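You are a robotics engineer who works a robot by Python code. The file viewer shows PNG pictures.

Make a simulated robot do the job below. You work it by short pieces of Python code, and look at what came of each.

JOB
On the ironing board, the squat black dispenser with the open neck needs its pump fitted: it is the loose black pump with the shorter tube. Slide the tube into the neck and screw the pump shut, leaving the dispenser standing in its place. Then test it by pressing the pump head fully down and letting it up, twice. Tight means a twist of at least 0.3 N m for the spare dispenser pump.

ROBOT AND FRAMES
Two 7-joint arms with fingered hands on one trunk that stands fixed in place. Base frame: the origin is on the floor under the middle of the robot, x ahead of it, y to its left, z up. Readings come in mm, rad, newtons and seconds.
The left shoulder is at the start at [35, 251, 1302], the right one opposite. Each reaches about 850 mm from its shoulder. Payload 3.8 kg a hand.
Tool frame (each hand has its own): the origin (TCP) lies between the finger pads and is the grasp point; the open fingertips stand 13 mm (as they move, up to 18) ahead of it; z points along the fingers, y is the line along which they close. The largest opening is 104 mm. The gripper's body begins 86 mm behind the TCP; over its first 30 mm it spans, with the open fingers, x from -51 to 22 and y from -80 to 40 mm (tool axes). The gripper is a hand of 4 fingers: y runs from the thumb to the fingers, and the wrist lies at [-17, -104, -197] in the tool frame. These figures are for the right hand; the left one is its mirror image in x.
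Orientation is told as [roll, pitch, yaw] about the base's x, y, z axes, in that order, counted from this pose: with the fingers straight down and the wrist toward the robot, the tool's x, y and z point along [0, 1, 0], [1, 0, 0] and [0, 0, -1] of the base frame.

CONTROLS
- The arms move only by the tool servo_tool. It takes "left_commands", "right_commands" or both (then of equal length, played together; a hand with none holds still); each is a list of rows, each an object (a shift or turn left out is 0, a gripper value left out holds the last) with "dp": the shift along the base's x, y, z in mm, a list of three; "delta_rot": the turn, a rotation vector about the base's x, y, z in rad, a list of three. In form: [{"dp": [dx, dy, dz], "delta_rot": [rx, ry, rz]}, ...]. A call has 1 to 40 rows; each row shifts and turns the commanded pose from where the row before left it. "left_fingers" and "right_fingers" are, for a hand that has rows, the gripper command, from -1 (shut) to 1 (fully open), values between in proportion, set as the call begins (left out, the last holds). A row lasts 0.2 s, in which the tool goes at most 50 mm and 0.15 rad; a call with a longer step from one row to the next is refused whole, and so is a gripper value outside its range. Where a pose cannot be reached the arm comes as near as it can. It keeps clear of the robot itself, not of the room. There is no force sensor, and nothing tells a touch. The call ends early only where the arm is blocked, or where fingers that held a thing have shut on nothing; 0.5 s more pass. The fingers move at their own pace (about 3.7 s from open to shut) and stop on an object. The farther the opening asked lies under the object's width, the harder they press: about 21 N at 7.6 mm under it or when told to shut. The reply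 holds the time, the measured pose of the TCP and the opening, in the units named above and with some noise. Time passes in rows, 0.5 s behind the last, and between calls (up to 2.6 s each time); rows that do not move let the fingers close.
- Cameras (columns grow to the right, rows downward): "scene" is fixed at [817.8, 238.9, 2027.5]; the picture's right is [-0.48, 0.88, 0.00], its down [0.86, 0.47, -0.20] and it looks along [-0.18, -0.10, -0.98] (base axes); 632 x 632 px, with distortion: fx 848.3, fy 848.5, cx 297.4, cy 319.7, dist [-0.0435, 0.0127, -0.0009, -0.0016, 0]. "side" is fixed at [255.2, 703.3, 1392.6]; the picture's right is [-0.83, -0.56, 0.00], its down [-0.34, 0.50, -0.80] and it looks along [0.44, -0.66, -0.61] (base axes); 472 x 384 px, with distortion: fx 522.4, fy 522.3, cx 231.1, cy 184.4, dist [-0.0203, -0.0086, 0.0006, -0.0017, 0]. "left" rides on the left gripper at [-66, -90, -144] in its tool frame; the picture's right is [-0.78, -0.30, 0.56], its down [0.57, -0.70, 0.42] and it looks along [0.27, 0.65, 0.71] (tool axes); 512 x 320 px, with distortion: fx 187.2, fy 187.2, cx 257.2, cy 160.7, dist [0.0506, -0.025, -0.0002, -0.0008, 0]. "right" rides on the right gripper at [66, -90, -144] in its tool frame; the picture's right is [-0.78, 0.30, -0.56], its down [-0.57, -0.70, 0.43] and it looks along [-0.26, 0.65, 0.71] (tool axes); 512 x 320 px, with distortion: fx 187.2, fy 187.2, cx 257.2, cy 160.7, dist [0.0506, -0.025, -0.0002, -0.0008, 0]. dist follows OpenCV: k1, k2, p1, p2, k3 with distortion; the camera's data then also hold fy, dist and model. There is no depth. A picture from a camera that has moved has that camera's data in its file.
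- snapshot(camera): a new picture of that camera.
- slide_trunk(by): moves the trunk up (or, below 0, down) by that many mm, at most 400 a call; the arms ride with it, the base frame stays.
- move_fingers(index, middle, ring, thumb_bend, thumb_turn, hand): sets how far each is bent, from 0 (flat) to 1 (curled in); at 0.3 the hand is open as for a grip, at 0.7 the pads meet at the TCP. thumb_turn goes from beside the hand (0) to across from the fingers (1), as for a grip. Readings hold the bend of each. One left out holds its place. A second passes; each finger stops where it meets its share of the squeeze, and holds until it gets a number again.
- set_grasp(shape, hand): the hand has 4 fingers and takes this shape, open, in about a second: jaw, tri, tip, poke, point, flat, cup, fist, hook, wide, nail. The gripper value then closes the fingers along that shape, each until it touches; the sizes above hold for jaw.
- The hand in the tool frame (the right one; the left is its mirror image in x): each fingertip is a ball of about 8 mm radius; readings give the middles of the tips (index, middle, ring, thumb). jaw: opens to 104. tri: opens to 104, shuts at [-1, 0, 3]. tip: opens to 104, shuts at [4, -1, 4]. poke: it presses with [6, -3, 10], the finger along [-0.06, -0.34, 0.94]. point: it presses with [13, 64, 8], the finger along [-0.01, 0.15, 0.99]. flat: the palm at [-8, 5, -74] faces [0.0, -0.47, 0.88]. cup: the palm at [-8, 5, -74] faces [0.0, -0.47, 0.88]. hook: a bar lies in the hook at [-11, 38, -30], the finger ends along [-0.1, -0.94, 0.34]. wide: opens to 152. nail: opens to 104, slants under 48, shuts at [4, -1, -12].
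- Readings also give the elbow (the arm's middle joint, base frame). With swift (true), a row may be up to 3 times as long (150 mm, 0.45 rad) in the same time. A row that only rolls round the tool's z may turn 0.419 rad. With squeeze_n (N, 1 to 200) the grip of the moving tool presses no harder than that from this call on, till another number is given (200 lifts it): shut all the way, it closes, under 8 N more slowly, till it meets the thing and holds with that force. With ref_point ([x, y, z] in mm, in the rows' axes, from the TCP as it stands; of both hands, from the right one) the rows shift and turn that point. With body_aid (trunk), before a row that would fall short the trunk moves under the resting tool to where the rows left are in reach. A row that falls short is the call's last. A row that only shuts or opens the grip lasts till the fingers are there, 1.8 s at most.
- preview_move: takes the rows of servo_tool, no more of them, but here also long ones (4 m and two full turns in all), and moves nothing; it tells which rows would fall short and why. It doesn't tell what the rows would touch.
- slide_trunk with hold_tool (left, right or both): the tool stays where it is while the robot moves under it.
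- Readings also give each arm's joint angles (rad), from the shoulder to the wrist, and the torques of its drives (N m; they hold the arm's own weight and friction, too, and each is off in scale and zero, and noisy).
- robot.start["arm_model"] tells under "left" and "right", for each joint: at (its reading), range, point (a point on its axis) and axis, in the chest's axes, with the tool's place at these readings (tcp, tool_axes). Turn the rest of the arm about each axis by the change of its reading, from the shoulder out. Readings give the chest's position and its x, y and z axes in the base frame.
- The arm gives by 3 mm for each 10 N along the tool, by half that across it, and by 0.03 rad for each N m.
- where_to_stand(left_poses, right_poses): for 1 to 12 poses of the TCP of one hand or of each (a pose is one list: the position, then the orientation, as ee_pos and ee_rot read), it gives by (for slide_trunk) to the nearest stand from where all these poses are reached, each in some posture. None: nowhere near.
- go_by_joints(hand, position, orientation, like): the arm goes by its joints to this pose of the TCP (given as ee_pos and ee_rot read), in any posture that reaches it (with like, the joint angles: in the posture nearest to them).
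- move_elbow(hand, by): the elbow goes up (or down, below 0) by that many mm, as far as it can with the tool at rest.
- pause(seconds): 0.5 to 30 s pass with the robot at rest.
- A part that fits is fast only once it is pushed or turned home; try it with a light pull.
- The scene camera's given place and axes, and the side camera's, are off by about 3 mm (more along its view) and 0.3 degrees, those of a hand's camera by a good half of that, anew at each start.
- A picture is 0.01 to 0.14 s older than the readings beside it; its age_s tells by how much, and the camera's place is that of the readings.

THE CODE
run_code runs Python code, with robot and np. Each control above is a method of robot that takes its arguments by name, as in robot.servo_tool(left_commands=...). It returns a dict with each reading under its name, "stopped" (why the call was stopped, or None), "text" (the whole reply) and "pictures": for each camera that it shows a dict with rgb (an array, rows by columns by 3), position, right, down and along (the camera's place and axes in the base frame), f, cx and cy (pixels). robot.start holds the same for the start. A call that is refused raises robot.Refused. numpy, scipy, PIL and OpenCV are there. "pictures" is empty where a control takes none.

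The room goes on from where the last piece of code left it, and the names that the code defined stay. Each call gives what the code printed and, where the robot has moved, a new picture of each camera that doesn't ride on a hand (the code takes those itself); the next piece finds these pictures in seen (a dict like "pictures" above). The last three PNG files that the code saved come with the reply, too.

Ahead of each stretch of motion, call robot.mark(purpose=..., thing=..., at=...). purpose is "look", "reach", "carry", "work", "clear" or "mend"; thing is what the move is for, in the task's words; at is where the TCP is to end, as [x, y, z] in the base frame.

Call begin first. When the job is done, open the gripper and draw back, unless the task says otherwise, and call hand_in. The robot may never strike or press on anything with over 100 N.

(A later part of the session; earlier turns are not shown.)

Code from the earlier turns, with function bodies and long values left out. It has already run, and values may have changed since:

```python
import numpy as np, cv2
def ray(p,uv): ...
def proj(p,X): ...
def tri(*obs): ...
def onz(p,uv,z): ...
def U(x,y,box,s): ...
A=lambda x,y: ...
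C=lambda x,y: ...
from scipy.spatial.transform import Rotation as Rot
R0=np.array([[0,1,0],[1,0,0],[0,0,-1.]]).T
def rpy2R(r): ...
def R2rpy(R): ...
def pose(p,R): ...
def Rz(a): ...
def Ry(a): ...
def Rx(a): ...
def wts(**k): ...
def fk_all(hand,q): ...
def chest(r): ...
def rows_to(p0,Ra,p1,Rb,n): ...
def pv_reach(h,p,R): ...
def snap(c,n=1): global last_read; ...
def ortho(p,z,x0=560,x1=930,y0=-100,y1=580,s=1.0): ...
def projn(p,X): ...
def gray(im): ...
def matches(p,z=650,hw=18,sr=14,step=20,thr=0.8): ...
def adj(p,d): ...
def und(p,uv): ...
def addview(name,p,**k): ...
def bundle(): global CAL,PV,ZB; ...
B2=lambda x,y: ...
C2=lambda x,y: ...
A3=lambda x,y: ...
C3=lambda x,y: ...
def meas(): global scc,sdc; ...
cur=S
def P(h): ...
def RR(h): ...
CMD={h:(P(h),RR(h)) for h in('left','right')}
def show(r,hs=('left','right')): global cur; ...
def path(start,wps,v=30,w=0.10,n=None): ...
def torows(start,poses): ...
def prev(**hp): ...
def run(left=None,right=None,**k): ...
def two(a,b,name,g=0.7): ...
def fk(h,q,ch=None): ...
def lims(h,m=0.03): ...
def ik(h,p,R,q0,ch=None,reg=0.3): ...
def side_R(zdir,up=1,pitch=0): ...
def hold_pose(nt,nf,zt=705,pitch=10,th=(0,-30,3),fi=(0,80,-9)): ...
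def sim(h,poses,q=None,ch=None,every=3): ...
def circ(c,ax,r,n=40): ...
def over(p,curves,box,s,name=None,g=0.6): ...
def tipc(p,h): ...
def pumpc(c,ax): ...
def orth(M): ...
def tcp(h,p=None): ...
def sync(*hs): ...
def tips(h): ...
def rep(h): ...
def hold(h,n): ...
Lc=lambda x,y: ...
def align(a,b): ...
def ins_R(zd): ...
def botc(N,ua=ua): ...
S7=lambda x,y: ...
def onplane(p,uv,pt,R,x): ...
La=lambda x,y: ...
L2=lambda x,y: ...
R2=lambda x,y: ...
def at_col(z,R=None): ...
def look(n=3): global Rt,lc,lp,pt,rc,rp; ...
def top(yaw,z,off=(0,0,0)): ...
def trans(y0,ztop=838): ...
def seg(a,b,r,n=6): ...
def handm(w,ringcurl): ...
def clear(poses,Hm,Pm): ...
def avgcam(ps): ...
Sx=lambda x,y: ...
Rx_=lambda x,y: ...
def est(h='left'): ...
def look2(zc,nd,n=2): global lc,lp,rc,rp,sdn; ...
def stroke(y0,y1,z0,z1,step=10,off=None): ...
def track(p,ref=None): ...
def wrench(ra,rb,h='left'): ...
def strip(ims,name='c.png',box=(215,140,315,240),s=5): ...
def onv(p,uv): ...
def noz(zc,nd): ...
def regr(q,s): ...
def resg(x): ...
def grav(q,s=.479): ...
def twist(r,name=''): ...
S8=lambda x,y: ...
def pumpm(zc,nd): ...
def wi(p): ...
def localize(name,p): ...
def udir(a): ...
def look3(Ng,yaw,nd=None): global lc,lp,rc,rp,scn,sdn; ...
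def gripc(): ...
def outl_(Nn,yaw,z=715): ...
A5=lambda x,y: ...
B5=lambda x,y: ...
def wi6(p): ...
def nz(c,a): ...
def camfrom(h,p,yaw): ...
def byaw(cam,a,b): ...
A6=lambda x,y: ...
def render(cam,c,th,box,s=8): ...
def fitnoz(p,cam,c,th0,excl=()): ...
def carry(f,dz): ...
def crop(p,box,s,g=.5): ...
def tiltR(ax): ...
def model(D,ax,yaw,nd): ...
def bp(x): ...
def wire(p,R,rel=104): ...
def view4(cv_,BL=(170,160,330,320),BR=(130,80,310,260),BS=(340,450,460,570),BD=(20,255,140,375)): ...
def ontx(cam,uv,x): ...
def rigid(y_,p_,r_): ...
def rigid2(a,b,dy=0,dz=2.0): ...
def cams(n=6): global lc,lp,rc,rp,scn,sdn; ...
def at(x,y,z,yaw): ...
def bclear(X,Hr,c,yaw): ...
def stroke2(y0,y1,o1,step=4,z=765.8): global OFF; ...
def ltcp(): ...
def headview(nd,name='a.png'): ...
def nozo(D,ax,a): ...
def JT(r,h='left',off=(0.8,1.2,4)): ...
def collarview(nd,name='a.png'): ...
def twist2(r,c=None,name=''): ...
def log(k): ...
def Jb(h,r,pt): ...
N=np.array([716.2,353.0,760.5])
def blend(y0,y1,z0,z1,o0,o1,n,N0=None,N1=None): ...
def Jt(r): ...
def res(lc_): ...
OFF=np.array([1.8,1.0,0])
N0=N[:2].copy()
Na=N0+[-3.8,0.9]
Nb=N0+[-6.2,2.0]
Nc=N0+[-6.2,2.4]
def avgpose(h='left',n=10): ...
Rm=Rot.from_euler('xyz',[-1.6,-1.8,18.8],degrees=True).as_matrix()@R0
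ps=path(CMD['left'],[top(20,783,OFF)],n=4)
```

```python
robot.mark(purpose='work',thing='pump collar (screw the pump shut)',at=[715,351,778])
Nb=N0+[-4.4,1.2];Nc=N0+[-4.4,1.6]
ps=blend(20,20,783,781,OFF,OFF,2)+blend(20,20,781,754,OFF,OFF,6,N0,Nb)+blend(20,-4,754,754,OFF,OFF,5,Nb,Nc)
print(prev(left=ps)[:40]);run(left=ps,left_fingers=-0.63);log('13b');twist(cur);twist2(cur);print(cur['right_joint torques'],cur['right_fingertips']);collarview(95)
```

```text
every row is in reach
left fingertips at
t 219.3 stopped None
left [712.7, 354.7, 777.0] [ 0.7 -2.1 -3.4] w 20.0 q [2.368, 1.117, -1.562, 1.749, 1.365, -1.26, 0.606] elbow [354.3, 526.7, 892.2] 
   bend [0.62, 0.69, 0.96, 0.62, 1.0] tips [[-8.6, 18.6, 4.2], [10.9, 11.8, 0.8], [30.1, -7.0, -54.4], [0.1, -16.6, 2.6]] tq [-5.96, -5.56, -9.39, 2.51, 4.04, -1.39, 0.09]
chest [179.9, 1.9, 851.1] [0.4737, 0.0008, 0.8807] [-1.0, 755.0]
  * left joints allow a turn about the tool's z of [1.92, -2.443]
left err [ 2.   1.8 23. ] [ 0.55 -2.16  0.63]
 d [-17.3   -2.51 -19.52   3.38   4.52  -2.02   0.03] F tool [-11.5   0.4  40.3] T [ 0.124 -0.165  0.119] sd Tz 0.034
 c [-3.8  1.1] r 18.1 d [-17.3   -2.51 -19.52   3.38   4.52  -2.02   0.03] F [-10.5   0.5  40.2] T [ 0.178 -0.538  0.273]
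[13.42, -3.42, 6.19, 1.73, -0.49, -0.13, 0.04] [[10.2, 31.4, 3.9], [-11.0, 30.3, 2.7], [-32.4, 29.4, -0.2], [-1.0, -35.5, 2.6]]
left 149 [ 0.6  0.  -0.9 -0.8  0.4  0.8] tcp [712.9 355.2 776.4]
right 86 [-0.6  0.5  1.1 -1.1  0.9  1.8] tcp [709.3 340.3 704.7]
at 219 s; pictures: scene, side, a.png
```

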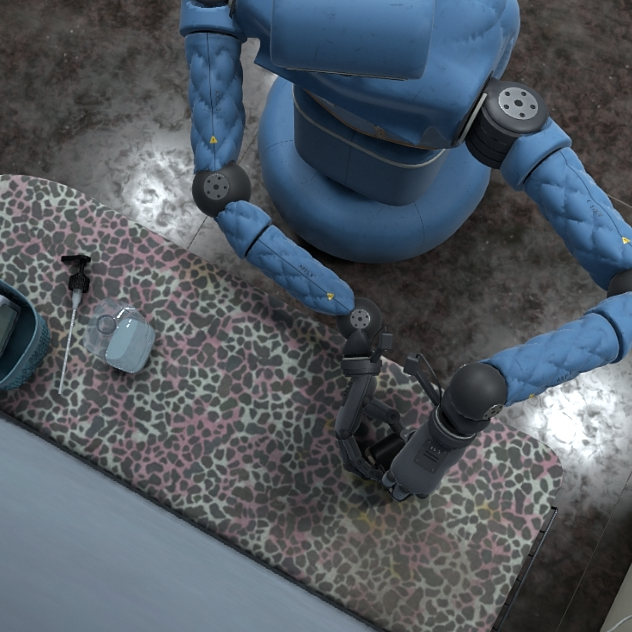

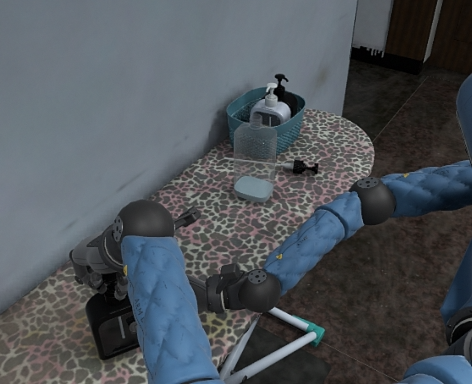

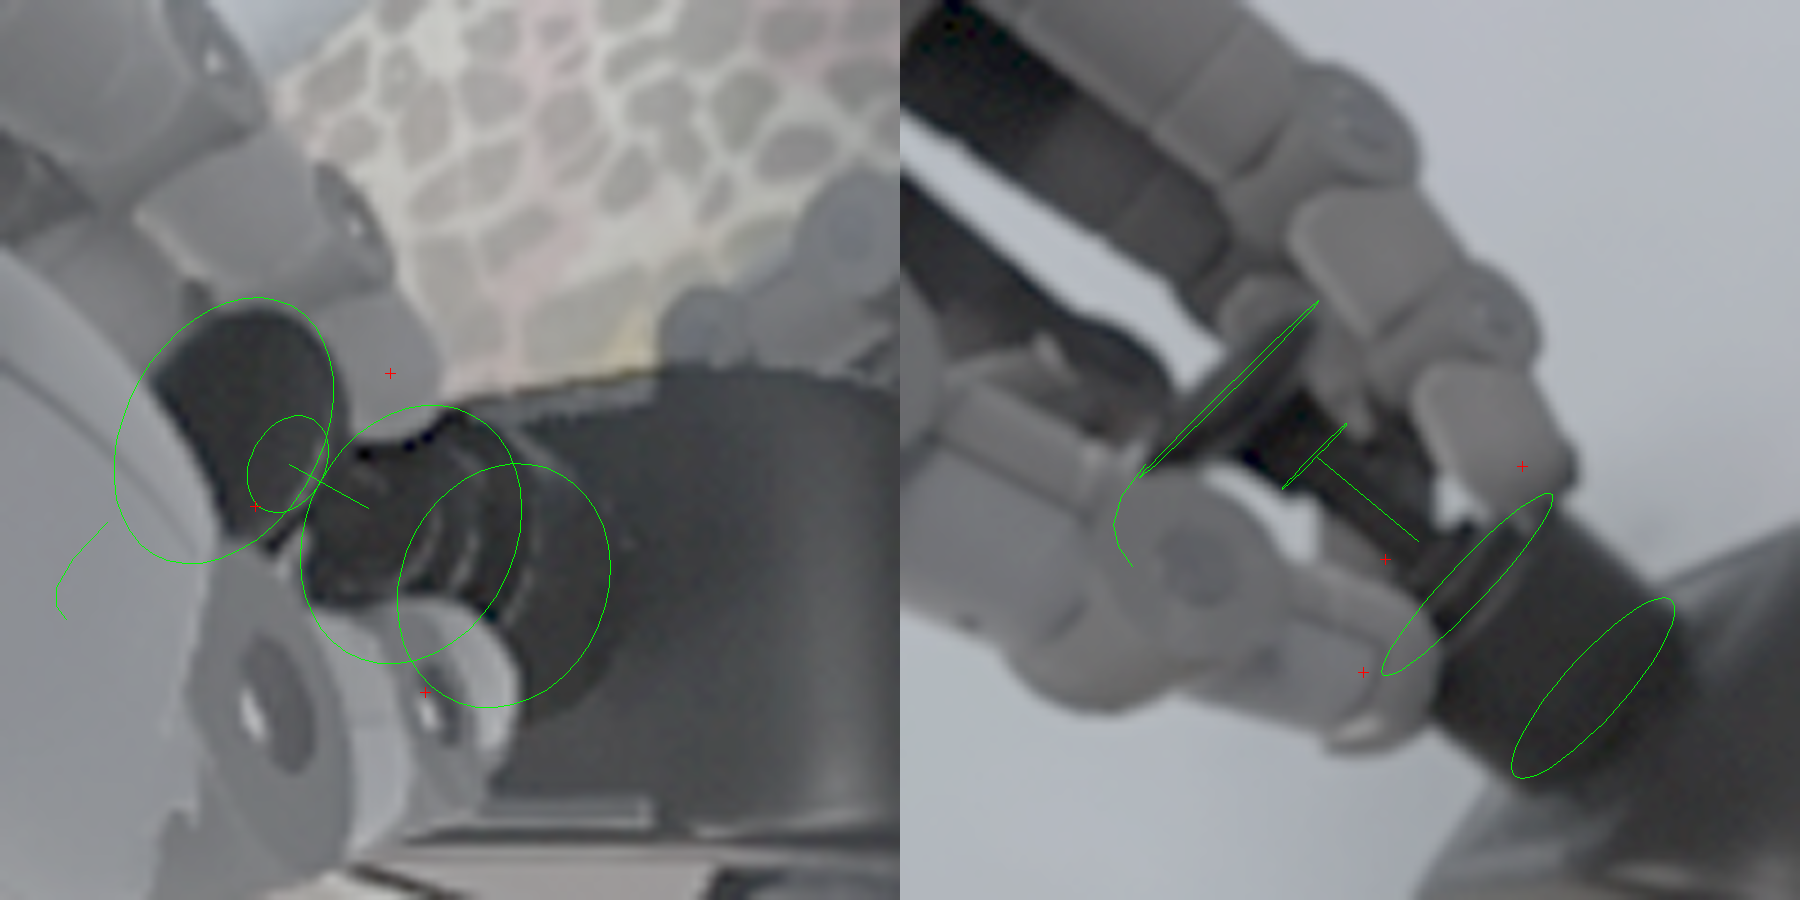

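```python
Nd=N0+[-4.2,2.0]
ps=hold('left',2)+blend(-4,-28,754,752.5,OFF,OFF,6,Nc,Nd)
print(prev(left=ps)[:40]);run(left=ps,left_fingers=-0.82);log('13c');twist(cur);twist2(cur);print(cur['right_joint torques'],cur['right_fingertips']);collarview(95)
```

```text
every row is in reach
left fingertips at
t 221.6 stopped None
left [714.6, 355.6, 778.6] [  0.7  -2.3 -27. ] w 14.6 q [2.297, 1.129, -1.48, 1.611, 1.653, -1.178, 0.03] elbow [354.9, 528.9, 881.3] 
   bend [0.65, 0.71, 1.0, 0.65, 1.0] tips [[-8.1, 15.6, 2.3], [10.8, 7.7, 1.5], [30.2, -6.1, -60.8], [-2.2, -11.9, 1.7]] tq [-5.62, -6.06, -10.49, 3.55, 2.4, -2.73, -0.18]
chest [179.4, 0.0, 850.3] [0.4743, 0.0009, 0.8803] [-1.0, 755.0]
  * left joints allow a turn about the tool's z of [1.571, -2.967]
left err [ 4.3  1.7 26.1] [-0.43 -2.43  0.97]
 d [-17.13  -3.52 -20.65   4.14   2.34  -3.47  -0.24] F tool [-10.6   2.1  40. ] T [-0.116 -0.108  0.403] sd Tz 0.035
 c [-2.5  2.4] r 14.3 d [-17.13  -3.52 -20.65   4.14   2.34  -3.47  -0.24] F [-9.9  2.3 40.1] T [-0.146 -0.357  0.504]
[14.89, -3.66, 6.9, 2.36, -0.79, 0.06, 0.21] [[10.2, 31.4, 3.9], [-11.0, 30.3, 2.7], [-32.4, 29.4, -0.2], [0.3, -35.3, 2.5]]
left 212 [ 0.3  0.2  0.9 -0.5  0.8  0.4] tcp [714.1 355.6 776.7]
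right 86 [-0.6  0.5  1.1 -0.9  1.1  1.8] tcp [709.2 339.9 704.7]
at 222 s; pictures: scene, side, a.png
```

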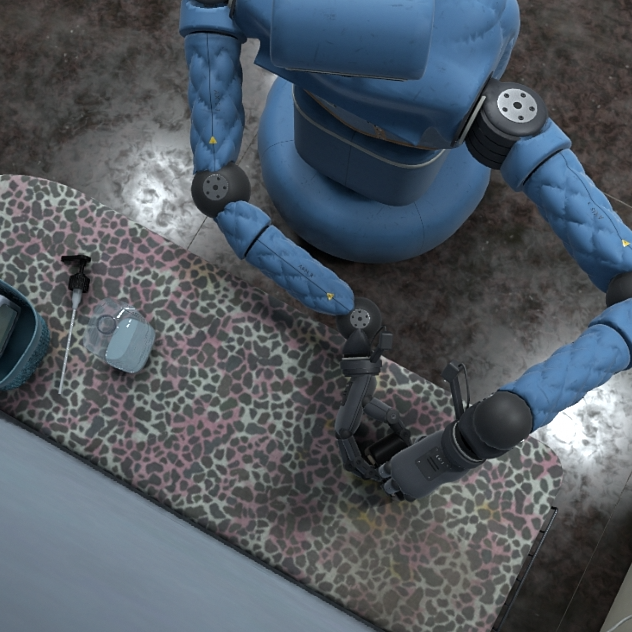

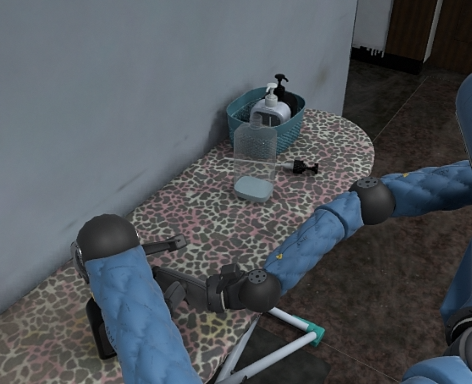

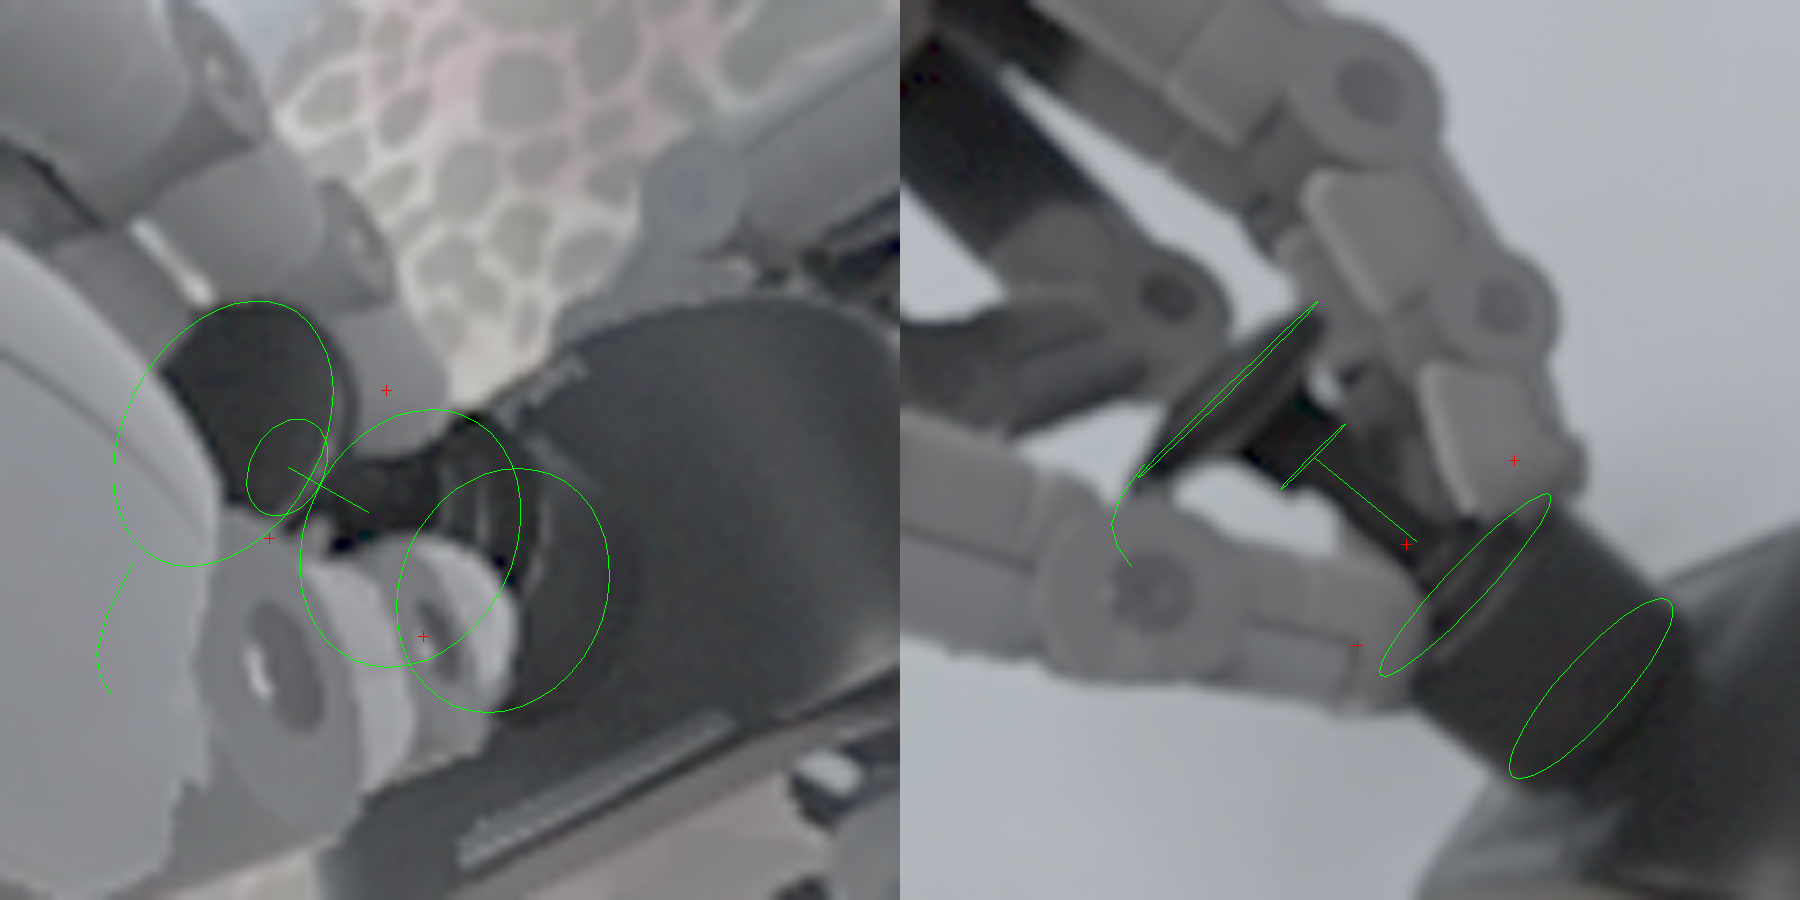

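```python
Ne=N0+[-4.0,2.4]
ps=hold('left',1)+blend(-28,-44,752.5,752.5,OFF,OFF,5,Nd,Ne)
print(prev(left=ps)[:40]);run(left=ps,left_fingers=-1);log('13d');twist(cur);twist2(cur);print(cur['right_joint torques'],cur['right_fingertips']);collarview(95)
```

```text
every row is in reach
left fingertips at
t 223.3 stopped None
left [714.9, 357.5, 778.2] [  0.9  -3.  -42.6] w 11.5 q [2.258, 1.098, -1.447, 1.475, 1.859, -1.213, -0.365] elbow [361.7, 522.0, 880.7] 
   bend [0.63, 0.73, 1.0, 0.66, 1.0] tips [[-8.1, 16.7, 3.8], [10.7, 1.6, -0.9], [30.2, -5.0, -63.2], [-4.9, -10.2, 2.2]] tq [-6.25, -6.48, -11.42, 3.45, 0.5, -3.02, -0.29]
chest [179.1, 1.0, 851.7] [0.4723, 0.0009, 0.8814] [-1.0, 755.0]
  * left joints allow a turn about the tool's z of [1.222, -3.142]
left err [ 4.7  2.7 25.7] [-1.42 -2.76  1.45]
 d [-18.2   -4.29 -21.45   3.82   0.08  -3.69  -0.35] F tool [-7.6  4.8 42.9] T [-0.063 -0.041  0.37 ] sd Tz 0.034
 c [-3.1  3.7] r 14.0 d [-18.2   -4.29 -21.45   3.82   0.08  -3.69  -0.35] F [-7.6  4.9 42.8] T [-0.106 -0.164  0.373]
[15.11, -4.52, 7.22, 2.2, -0.85, 0.19, 0.17] [[10.2, 31.4, 3.9], [-11.0, 30.3, 2.7], [-32.4, 29.4, -0.2], [0.3, -35.3, 2.5]]
left 242 [0.4 0.2 0.5 0.2 1.1 1.7] tcp [714.5 356.8 777.4]
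right 75 [-0.3  1.2  1.4 -0.7  1.8 -0.7] tcp [709.4 339.5 704.7]
at 223 s; pictures: scene, side, a.png
```

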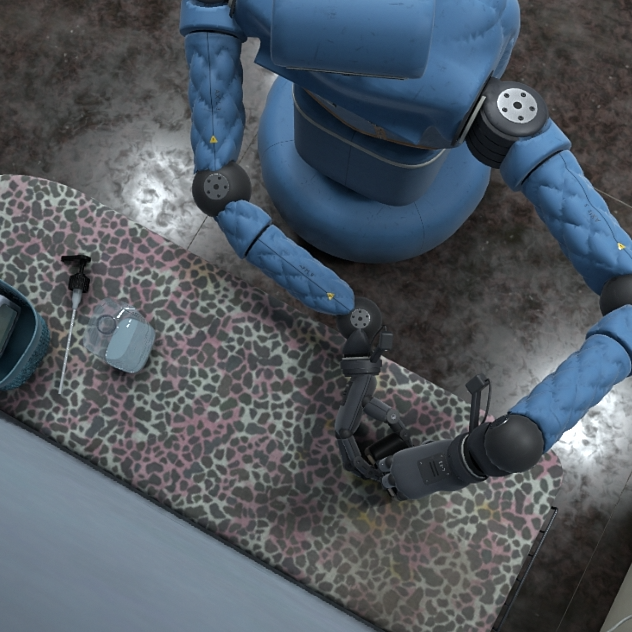

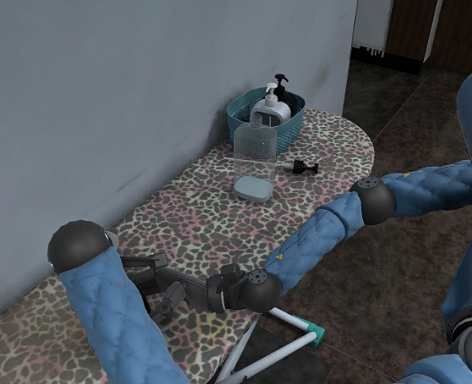

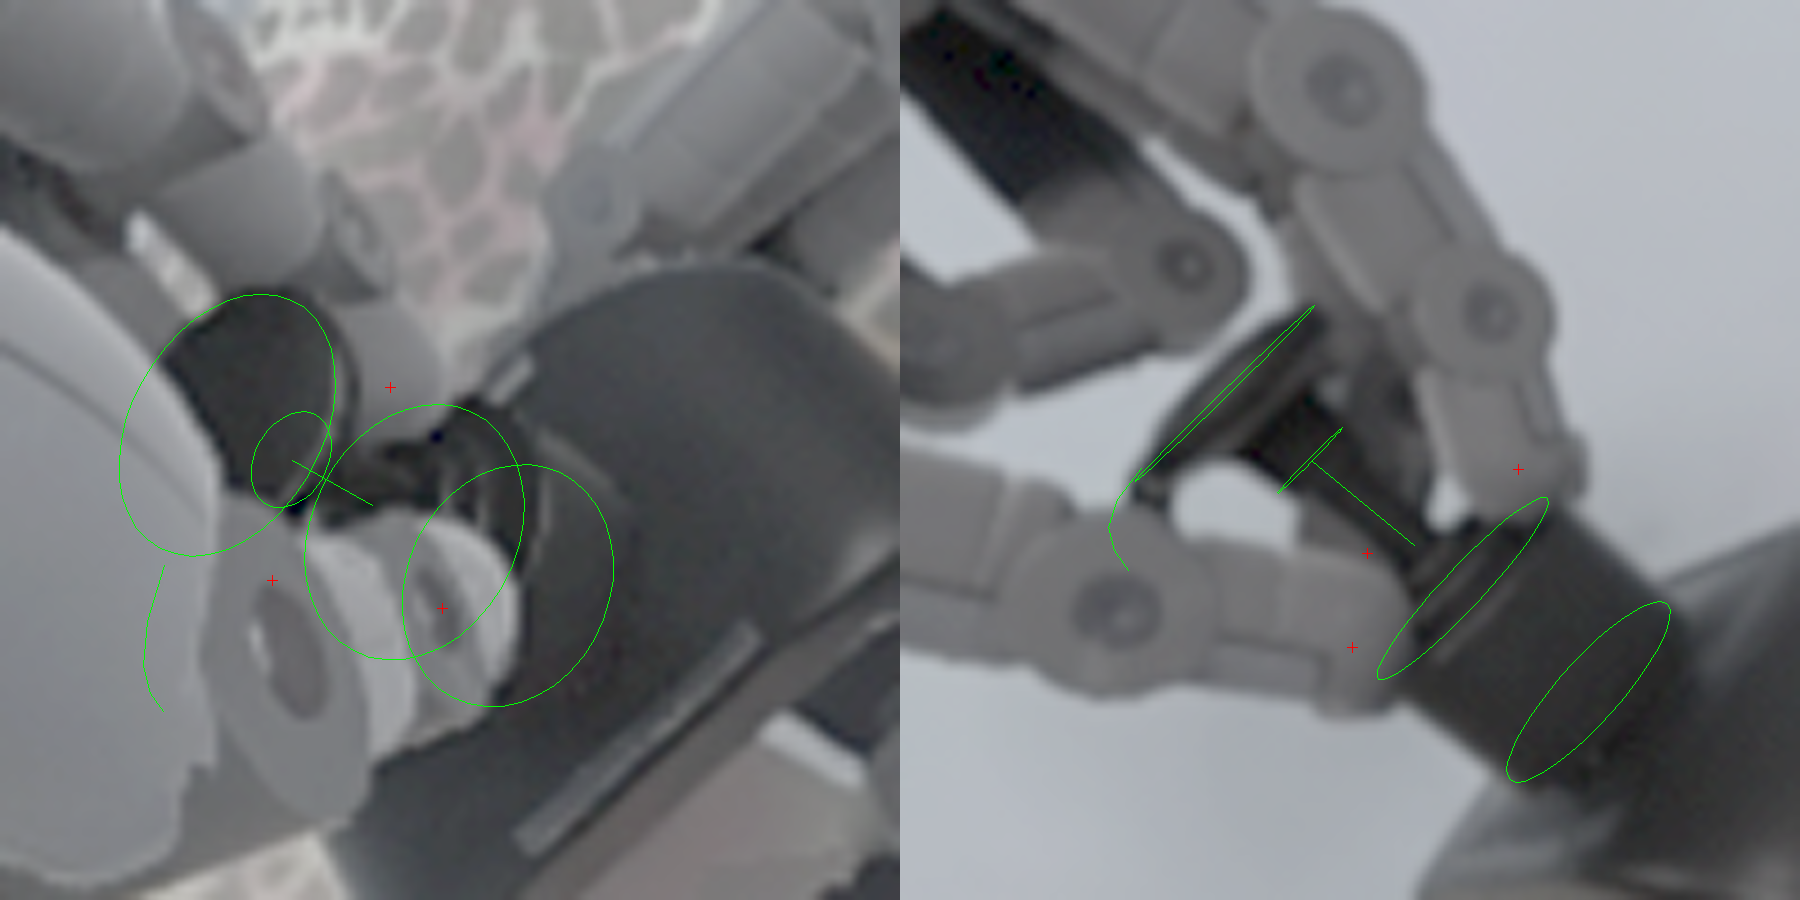

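```python
robot.mark(purpose='reach',thing='pump collar (to set the dispenser back as it stood)',at=[716,351,766])
ps=blend(-44,-43,752.5,780.5,OFF,(-1.5,2.5,0),5,Ne,N0)
run(left=ps);log('14u');twist(cur)
OFF=np.array([1.7,0,0])
ps=blend(-43,-43,780.5,782.5,(-1.5,2.5,0),(-1,2,0),3)+blend(-43,-16,782.5,782.5,(-1,2,0),OFF,5)+blend(-16,-16,782.5,766,OFF,OFF,4)
t=prev(left=ps);print(t[:40])
if cur['stopped'] is None and t.startswith('every'):
    run(left=ps,left_fingers=-0.1);log('pre14');twist(cur)
cams();D=np.array([715.8,352.7,640.4])
view4(wire(D,Rz(56),rel=110-56),(200,130,380,310),(120,80,330,290),(330,400,450,520),(70,255,190,375))
```

```text
t 224.8 stopped None
left [716.2, 357.0, 783.0] [  0.4  -0.4 -42.9] w 8.1 q [2.278, 1.065, -1.442, 1.442, 1.848, -1.278, -0.353] elbow [371.2, 517.6, 887.1] 
   bend [0.61, 0.73, 1.0, 0.68, 1.0] tips [[-7.6, 17.8, 5.3], [10.7, 1.6, -0.9], [30.4, -5.3, -64.0], [-1.4, -4.3, -0.3]] tq [11.51, -2.71, 10.1, 0.52, 0.82, 0.41, 0.05]
chest [181.7, 0.7, 850.9] [0.4759, 0.0017, 0.8795] [-1.0, 755.0]
  * left joints allow a turn about the tool's z of [1.047, -3.142]
left err [0.8 1.2 2.5] [ 0.02 -0.57  0.14]
 d [-0.69 -0.37  0.22  0.9   0.41 -0.23 -0.01] F tool [-2.  -0.2  0.4] T [-0.017  0.005  0.091] sd Tz 0.034
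every row is in reach
left fingertips at
t 228.9 stopped None
left [714.8, 352.6, 768.4] [  0.3  -0.3 -16.2] w 46.3 q [2.337, 1.117, -1.543, 1.674, 1.524, -1.203, 0.304] elbow [358.2, 528.0, 887.4] 
   bend [0.51, 0.52, 0.96, 0.52, 1.0] tips [[-9.9, 31.3, 4.0], [11.5, 31.4, 4.0], [29.7, -6.8, -54.3], [-0.1, -31.5, 3.2]] tq [9.77, -3.36, 9.0, 0.34, 0.45, 0.45, 0.08]
chest [181.6, 2.4, 850.5] [0.4775, 0.0016, 0.8786] [-1.0, 755.0]
  * left joints allow a turn about the tool's z of [1.571, -2.618]
left err [-0.9  1.2  2.4] [ 0.2  -0.35 -0.16]
 d [-1.75 -0.54 -1.2   1.08  0.63 -0.25  0.02] F tool [-2.4 -0.8  3. ] T [-0.025 -0.008  0.041] sd Tz 0.034
left 167 [ 0.8  1.5  1.4 -0.7 -1.6 -0.6] tcp [715.4 352.5 766.1]
right 82 [-0.2 -0.2  0.4 -1.9  0.9 -1.4] tcp [709.4 341.  704.8]
at 229 s; pictures: scene, side, a.png, b.png, c.png
```

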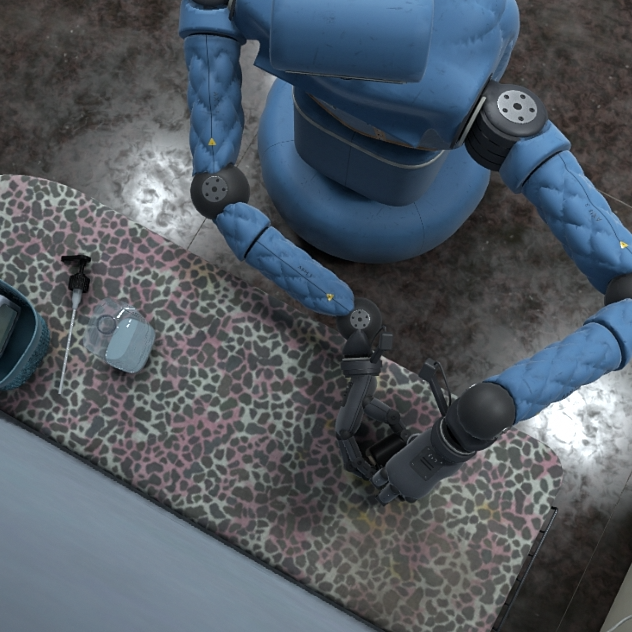

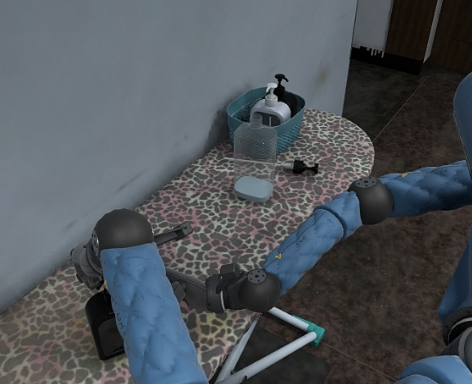

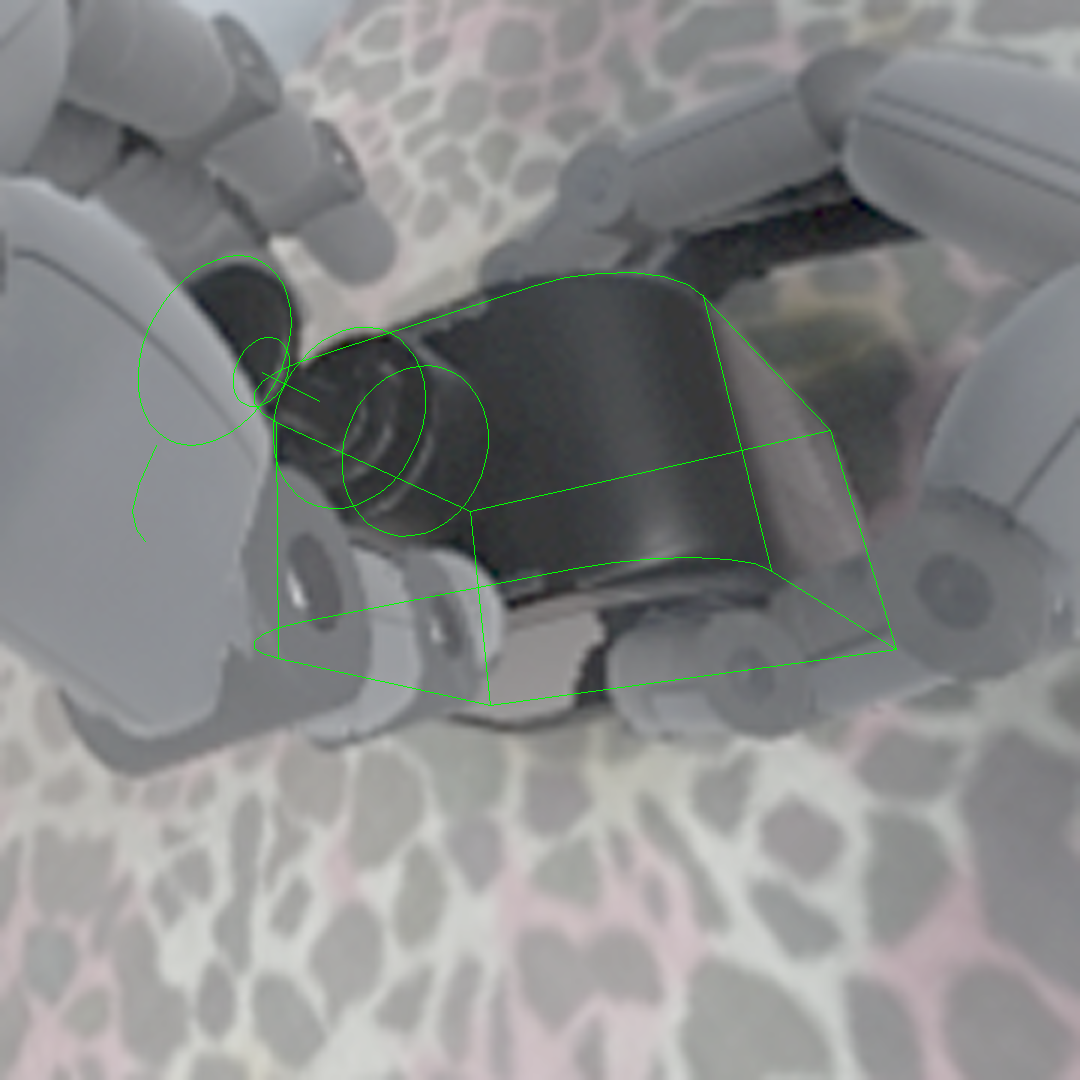

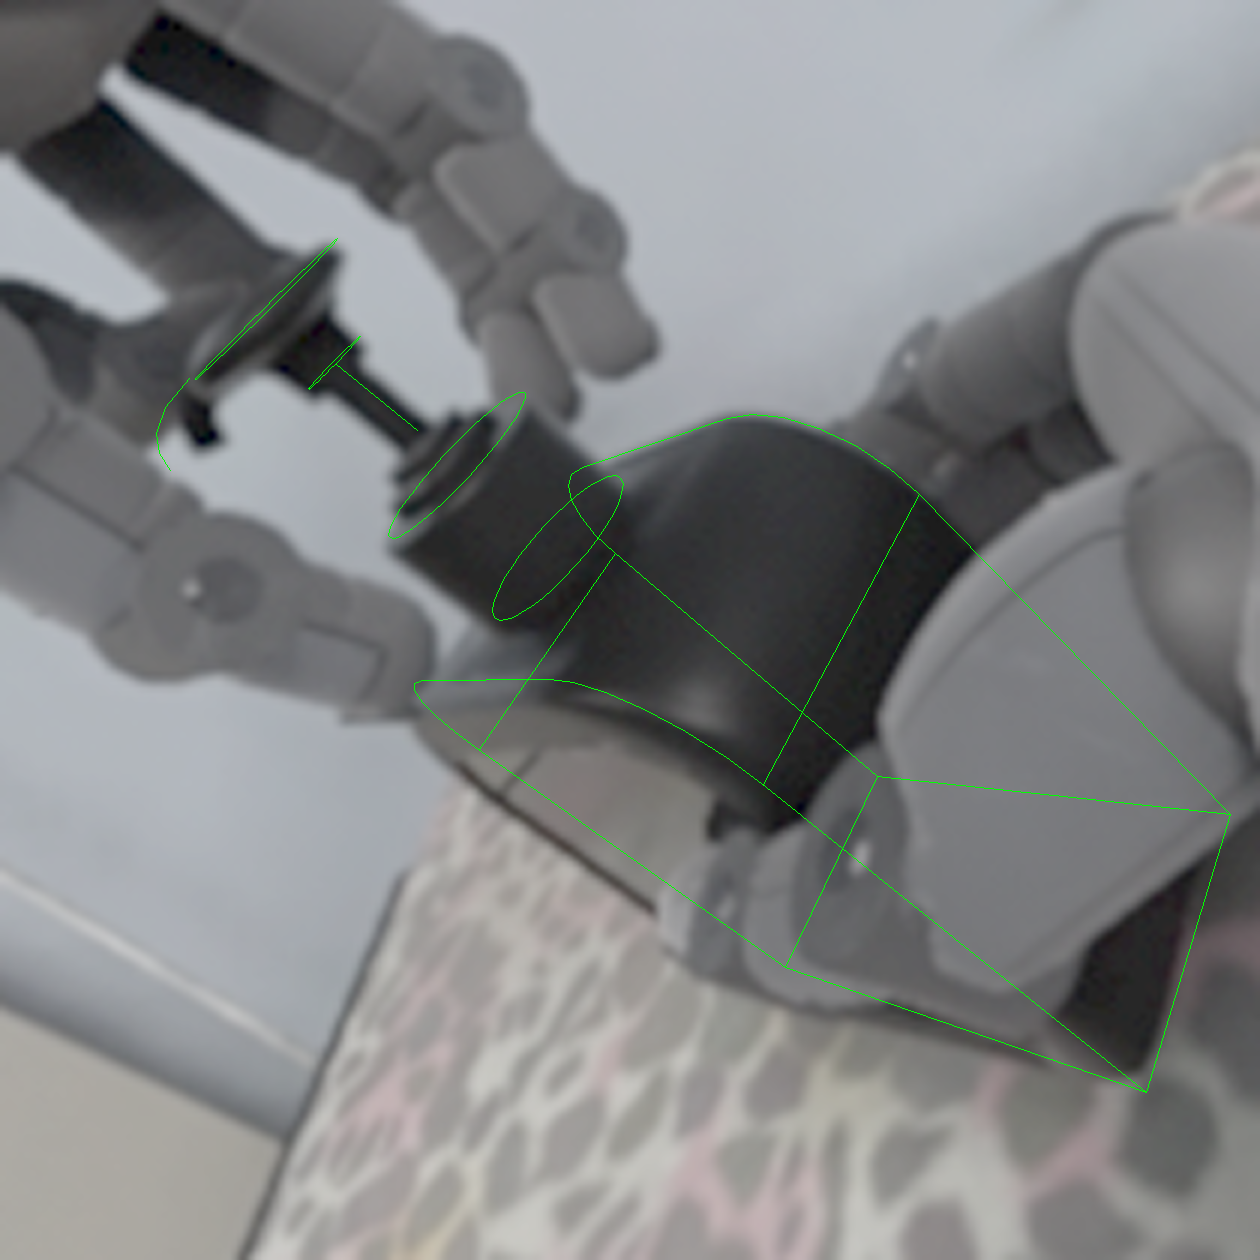

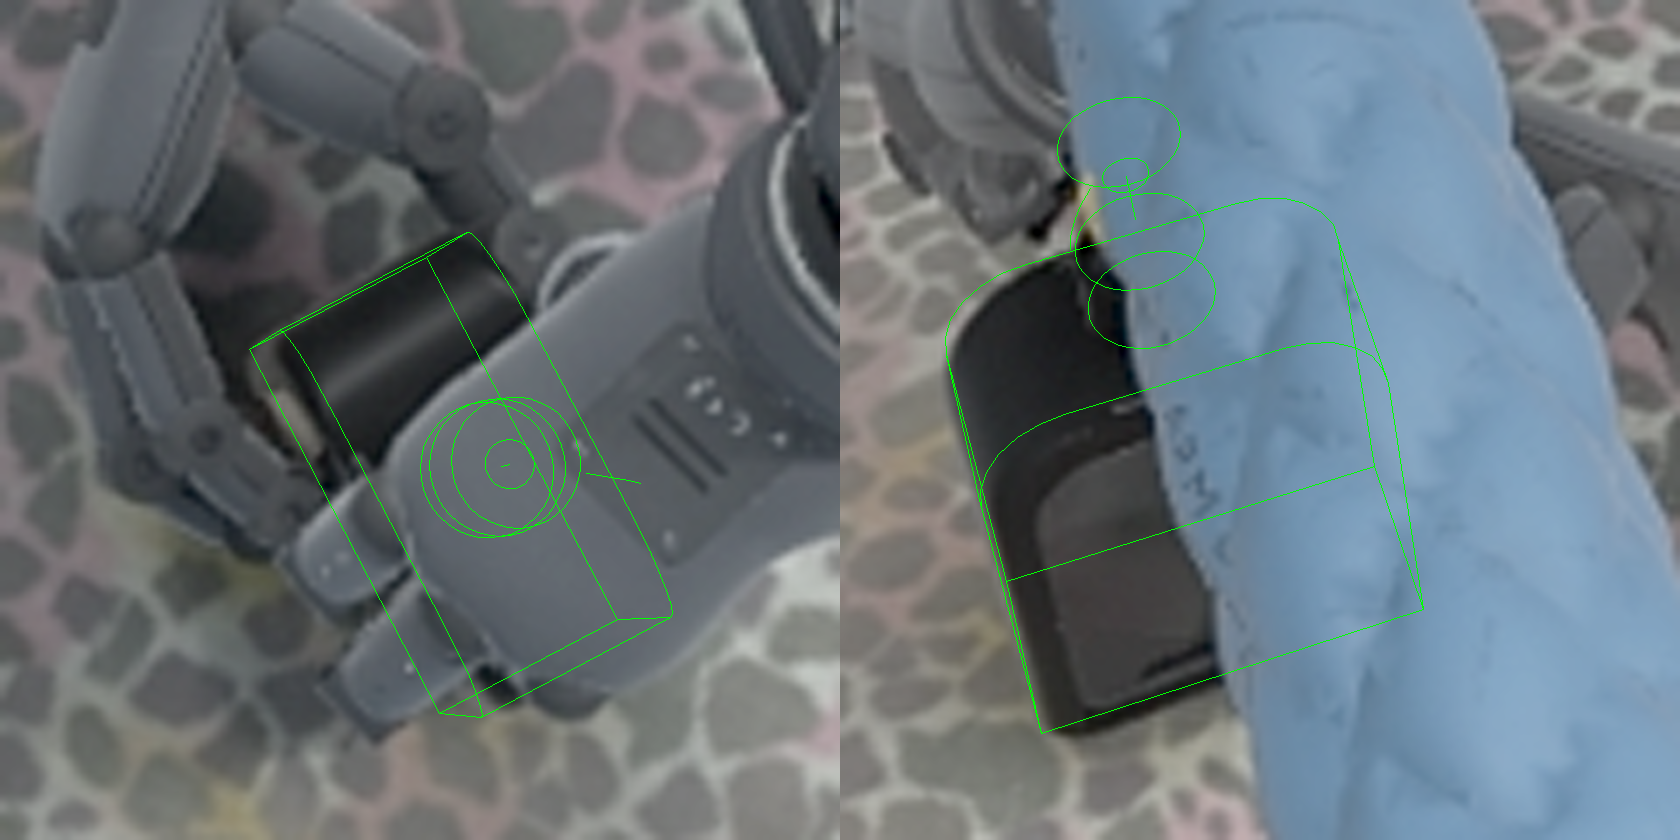

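```python
robot.mark(purpose='clear',thing='black dispenser (right hand lets go while the left takes the collar)',at=[652,228,724])
Rr=CMD['right'][1]
pr=hold('right',8)+path(CMD['right'],[((686,298,710),Rr),((652,228,724),Rr)],v=22)
pl=hold('left',len(pr))
t=prev(left=pl,right=pr);print(t[:600],len(pr))
if t.startswith('every'):
    run(left=pl,right=pr,left_fingers=-1,right_fingers=0.8);log('closed14');twist(cur);gripc()
    cams();view4(wire(D,Rz(56),rel=85-56),(200,130,380,310),(120,80,330,290),(330,400,450,520),(70,255,190,375))
```

```text
every row is in reach
left fingertips at the last pose, as now bent (base frame): [[743.0, 333.0, 762.0], [748.0, 354.0, 762.0], [717.0, 382.0, 821.0], [684.0, 360.0, 763.0]]
right fingertips at the last pose, as now bent (base frame): [[683.0, 224.0, 730.0], [680.0, 221.0, 710.0], [677.0, 215.0, 690.0], [620.0, 245.0, 721.0]] 16
t 233.9 stopped None
left [716.1, 349.9, 766.5] [  0.3  -0.2 -16.3] w 20.2 q [2.332, 1.117, -1.545, 1.674, 1.524, -1.199, 0.305] elbow [358.2, 528.0, 887.4] 
   bend [0.64, 0.65, 1.0, 0.6, 1.0] tips [[-7.5, 15.2, 3.4], [10.7, 15.0, 4.1], [29.5, -4.6, -64.4], [0.9, -24.5, 3.5]] tq [11.63, -2.58, 10.68, -0.37, -0.2, 0.54, 0.05]
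right [651.6, 229.0, 722.2] [ 79.    0.2 -20.6] w 93.0 q [1.637, -0.016, -1.478, 1.728, -0.178, -1.171, 2.791] elbow [488.0, -214.4, 708.8] 
   bend [0.34, 0.34, 0.34, 0.33, 0.98] tips [[12.2, 54.2, 4.2], [-10.8, 54.0, 3.9], [-33.6, 53.9, 1.5], [0.4, -55.9, 1.9]] tq [13.66, -3.82, 7.92, 3.14, -1.11, 0.39, -0.02]
chest [183.7, 0.8, 849.9] [0.4768, 0.0014, 0.879] [-1.0, 755.0]
  * left joints allow a turn about the tool's z of [1.571, -2.618]
  * right joints allow a turn about the tool's z of [1.571, -4.887]
left err [ 0.4 -1.5  0.5] [ 0.23 -0.24 -0.33]
right err [-0.4  1.  -1.8] [0.13 0.15 0.14]
 d [ 0.09  0.2   0.47  0.36 -0.02 -0.15 -0.01] F tool [ 0.  -1.2 -0.7] T [-0.01   0.021 -0.014] sd Tz 0.034
grip centre [ 1.4 -3.7] 20.8
left 172 [-0.2  0.4  0.8  0.5  0.2  0.3] tcp [715.4 351.4 764.4]
right 113 [-1.2  0.9  1.3 -1.7  2.5 -1.3] tcp [651.8 229.2 721.7]
at 234 s; pictures: scene, side, a.png, b.png, c.png
```

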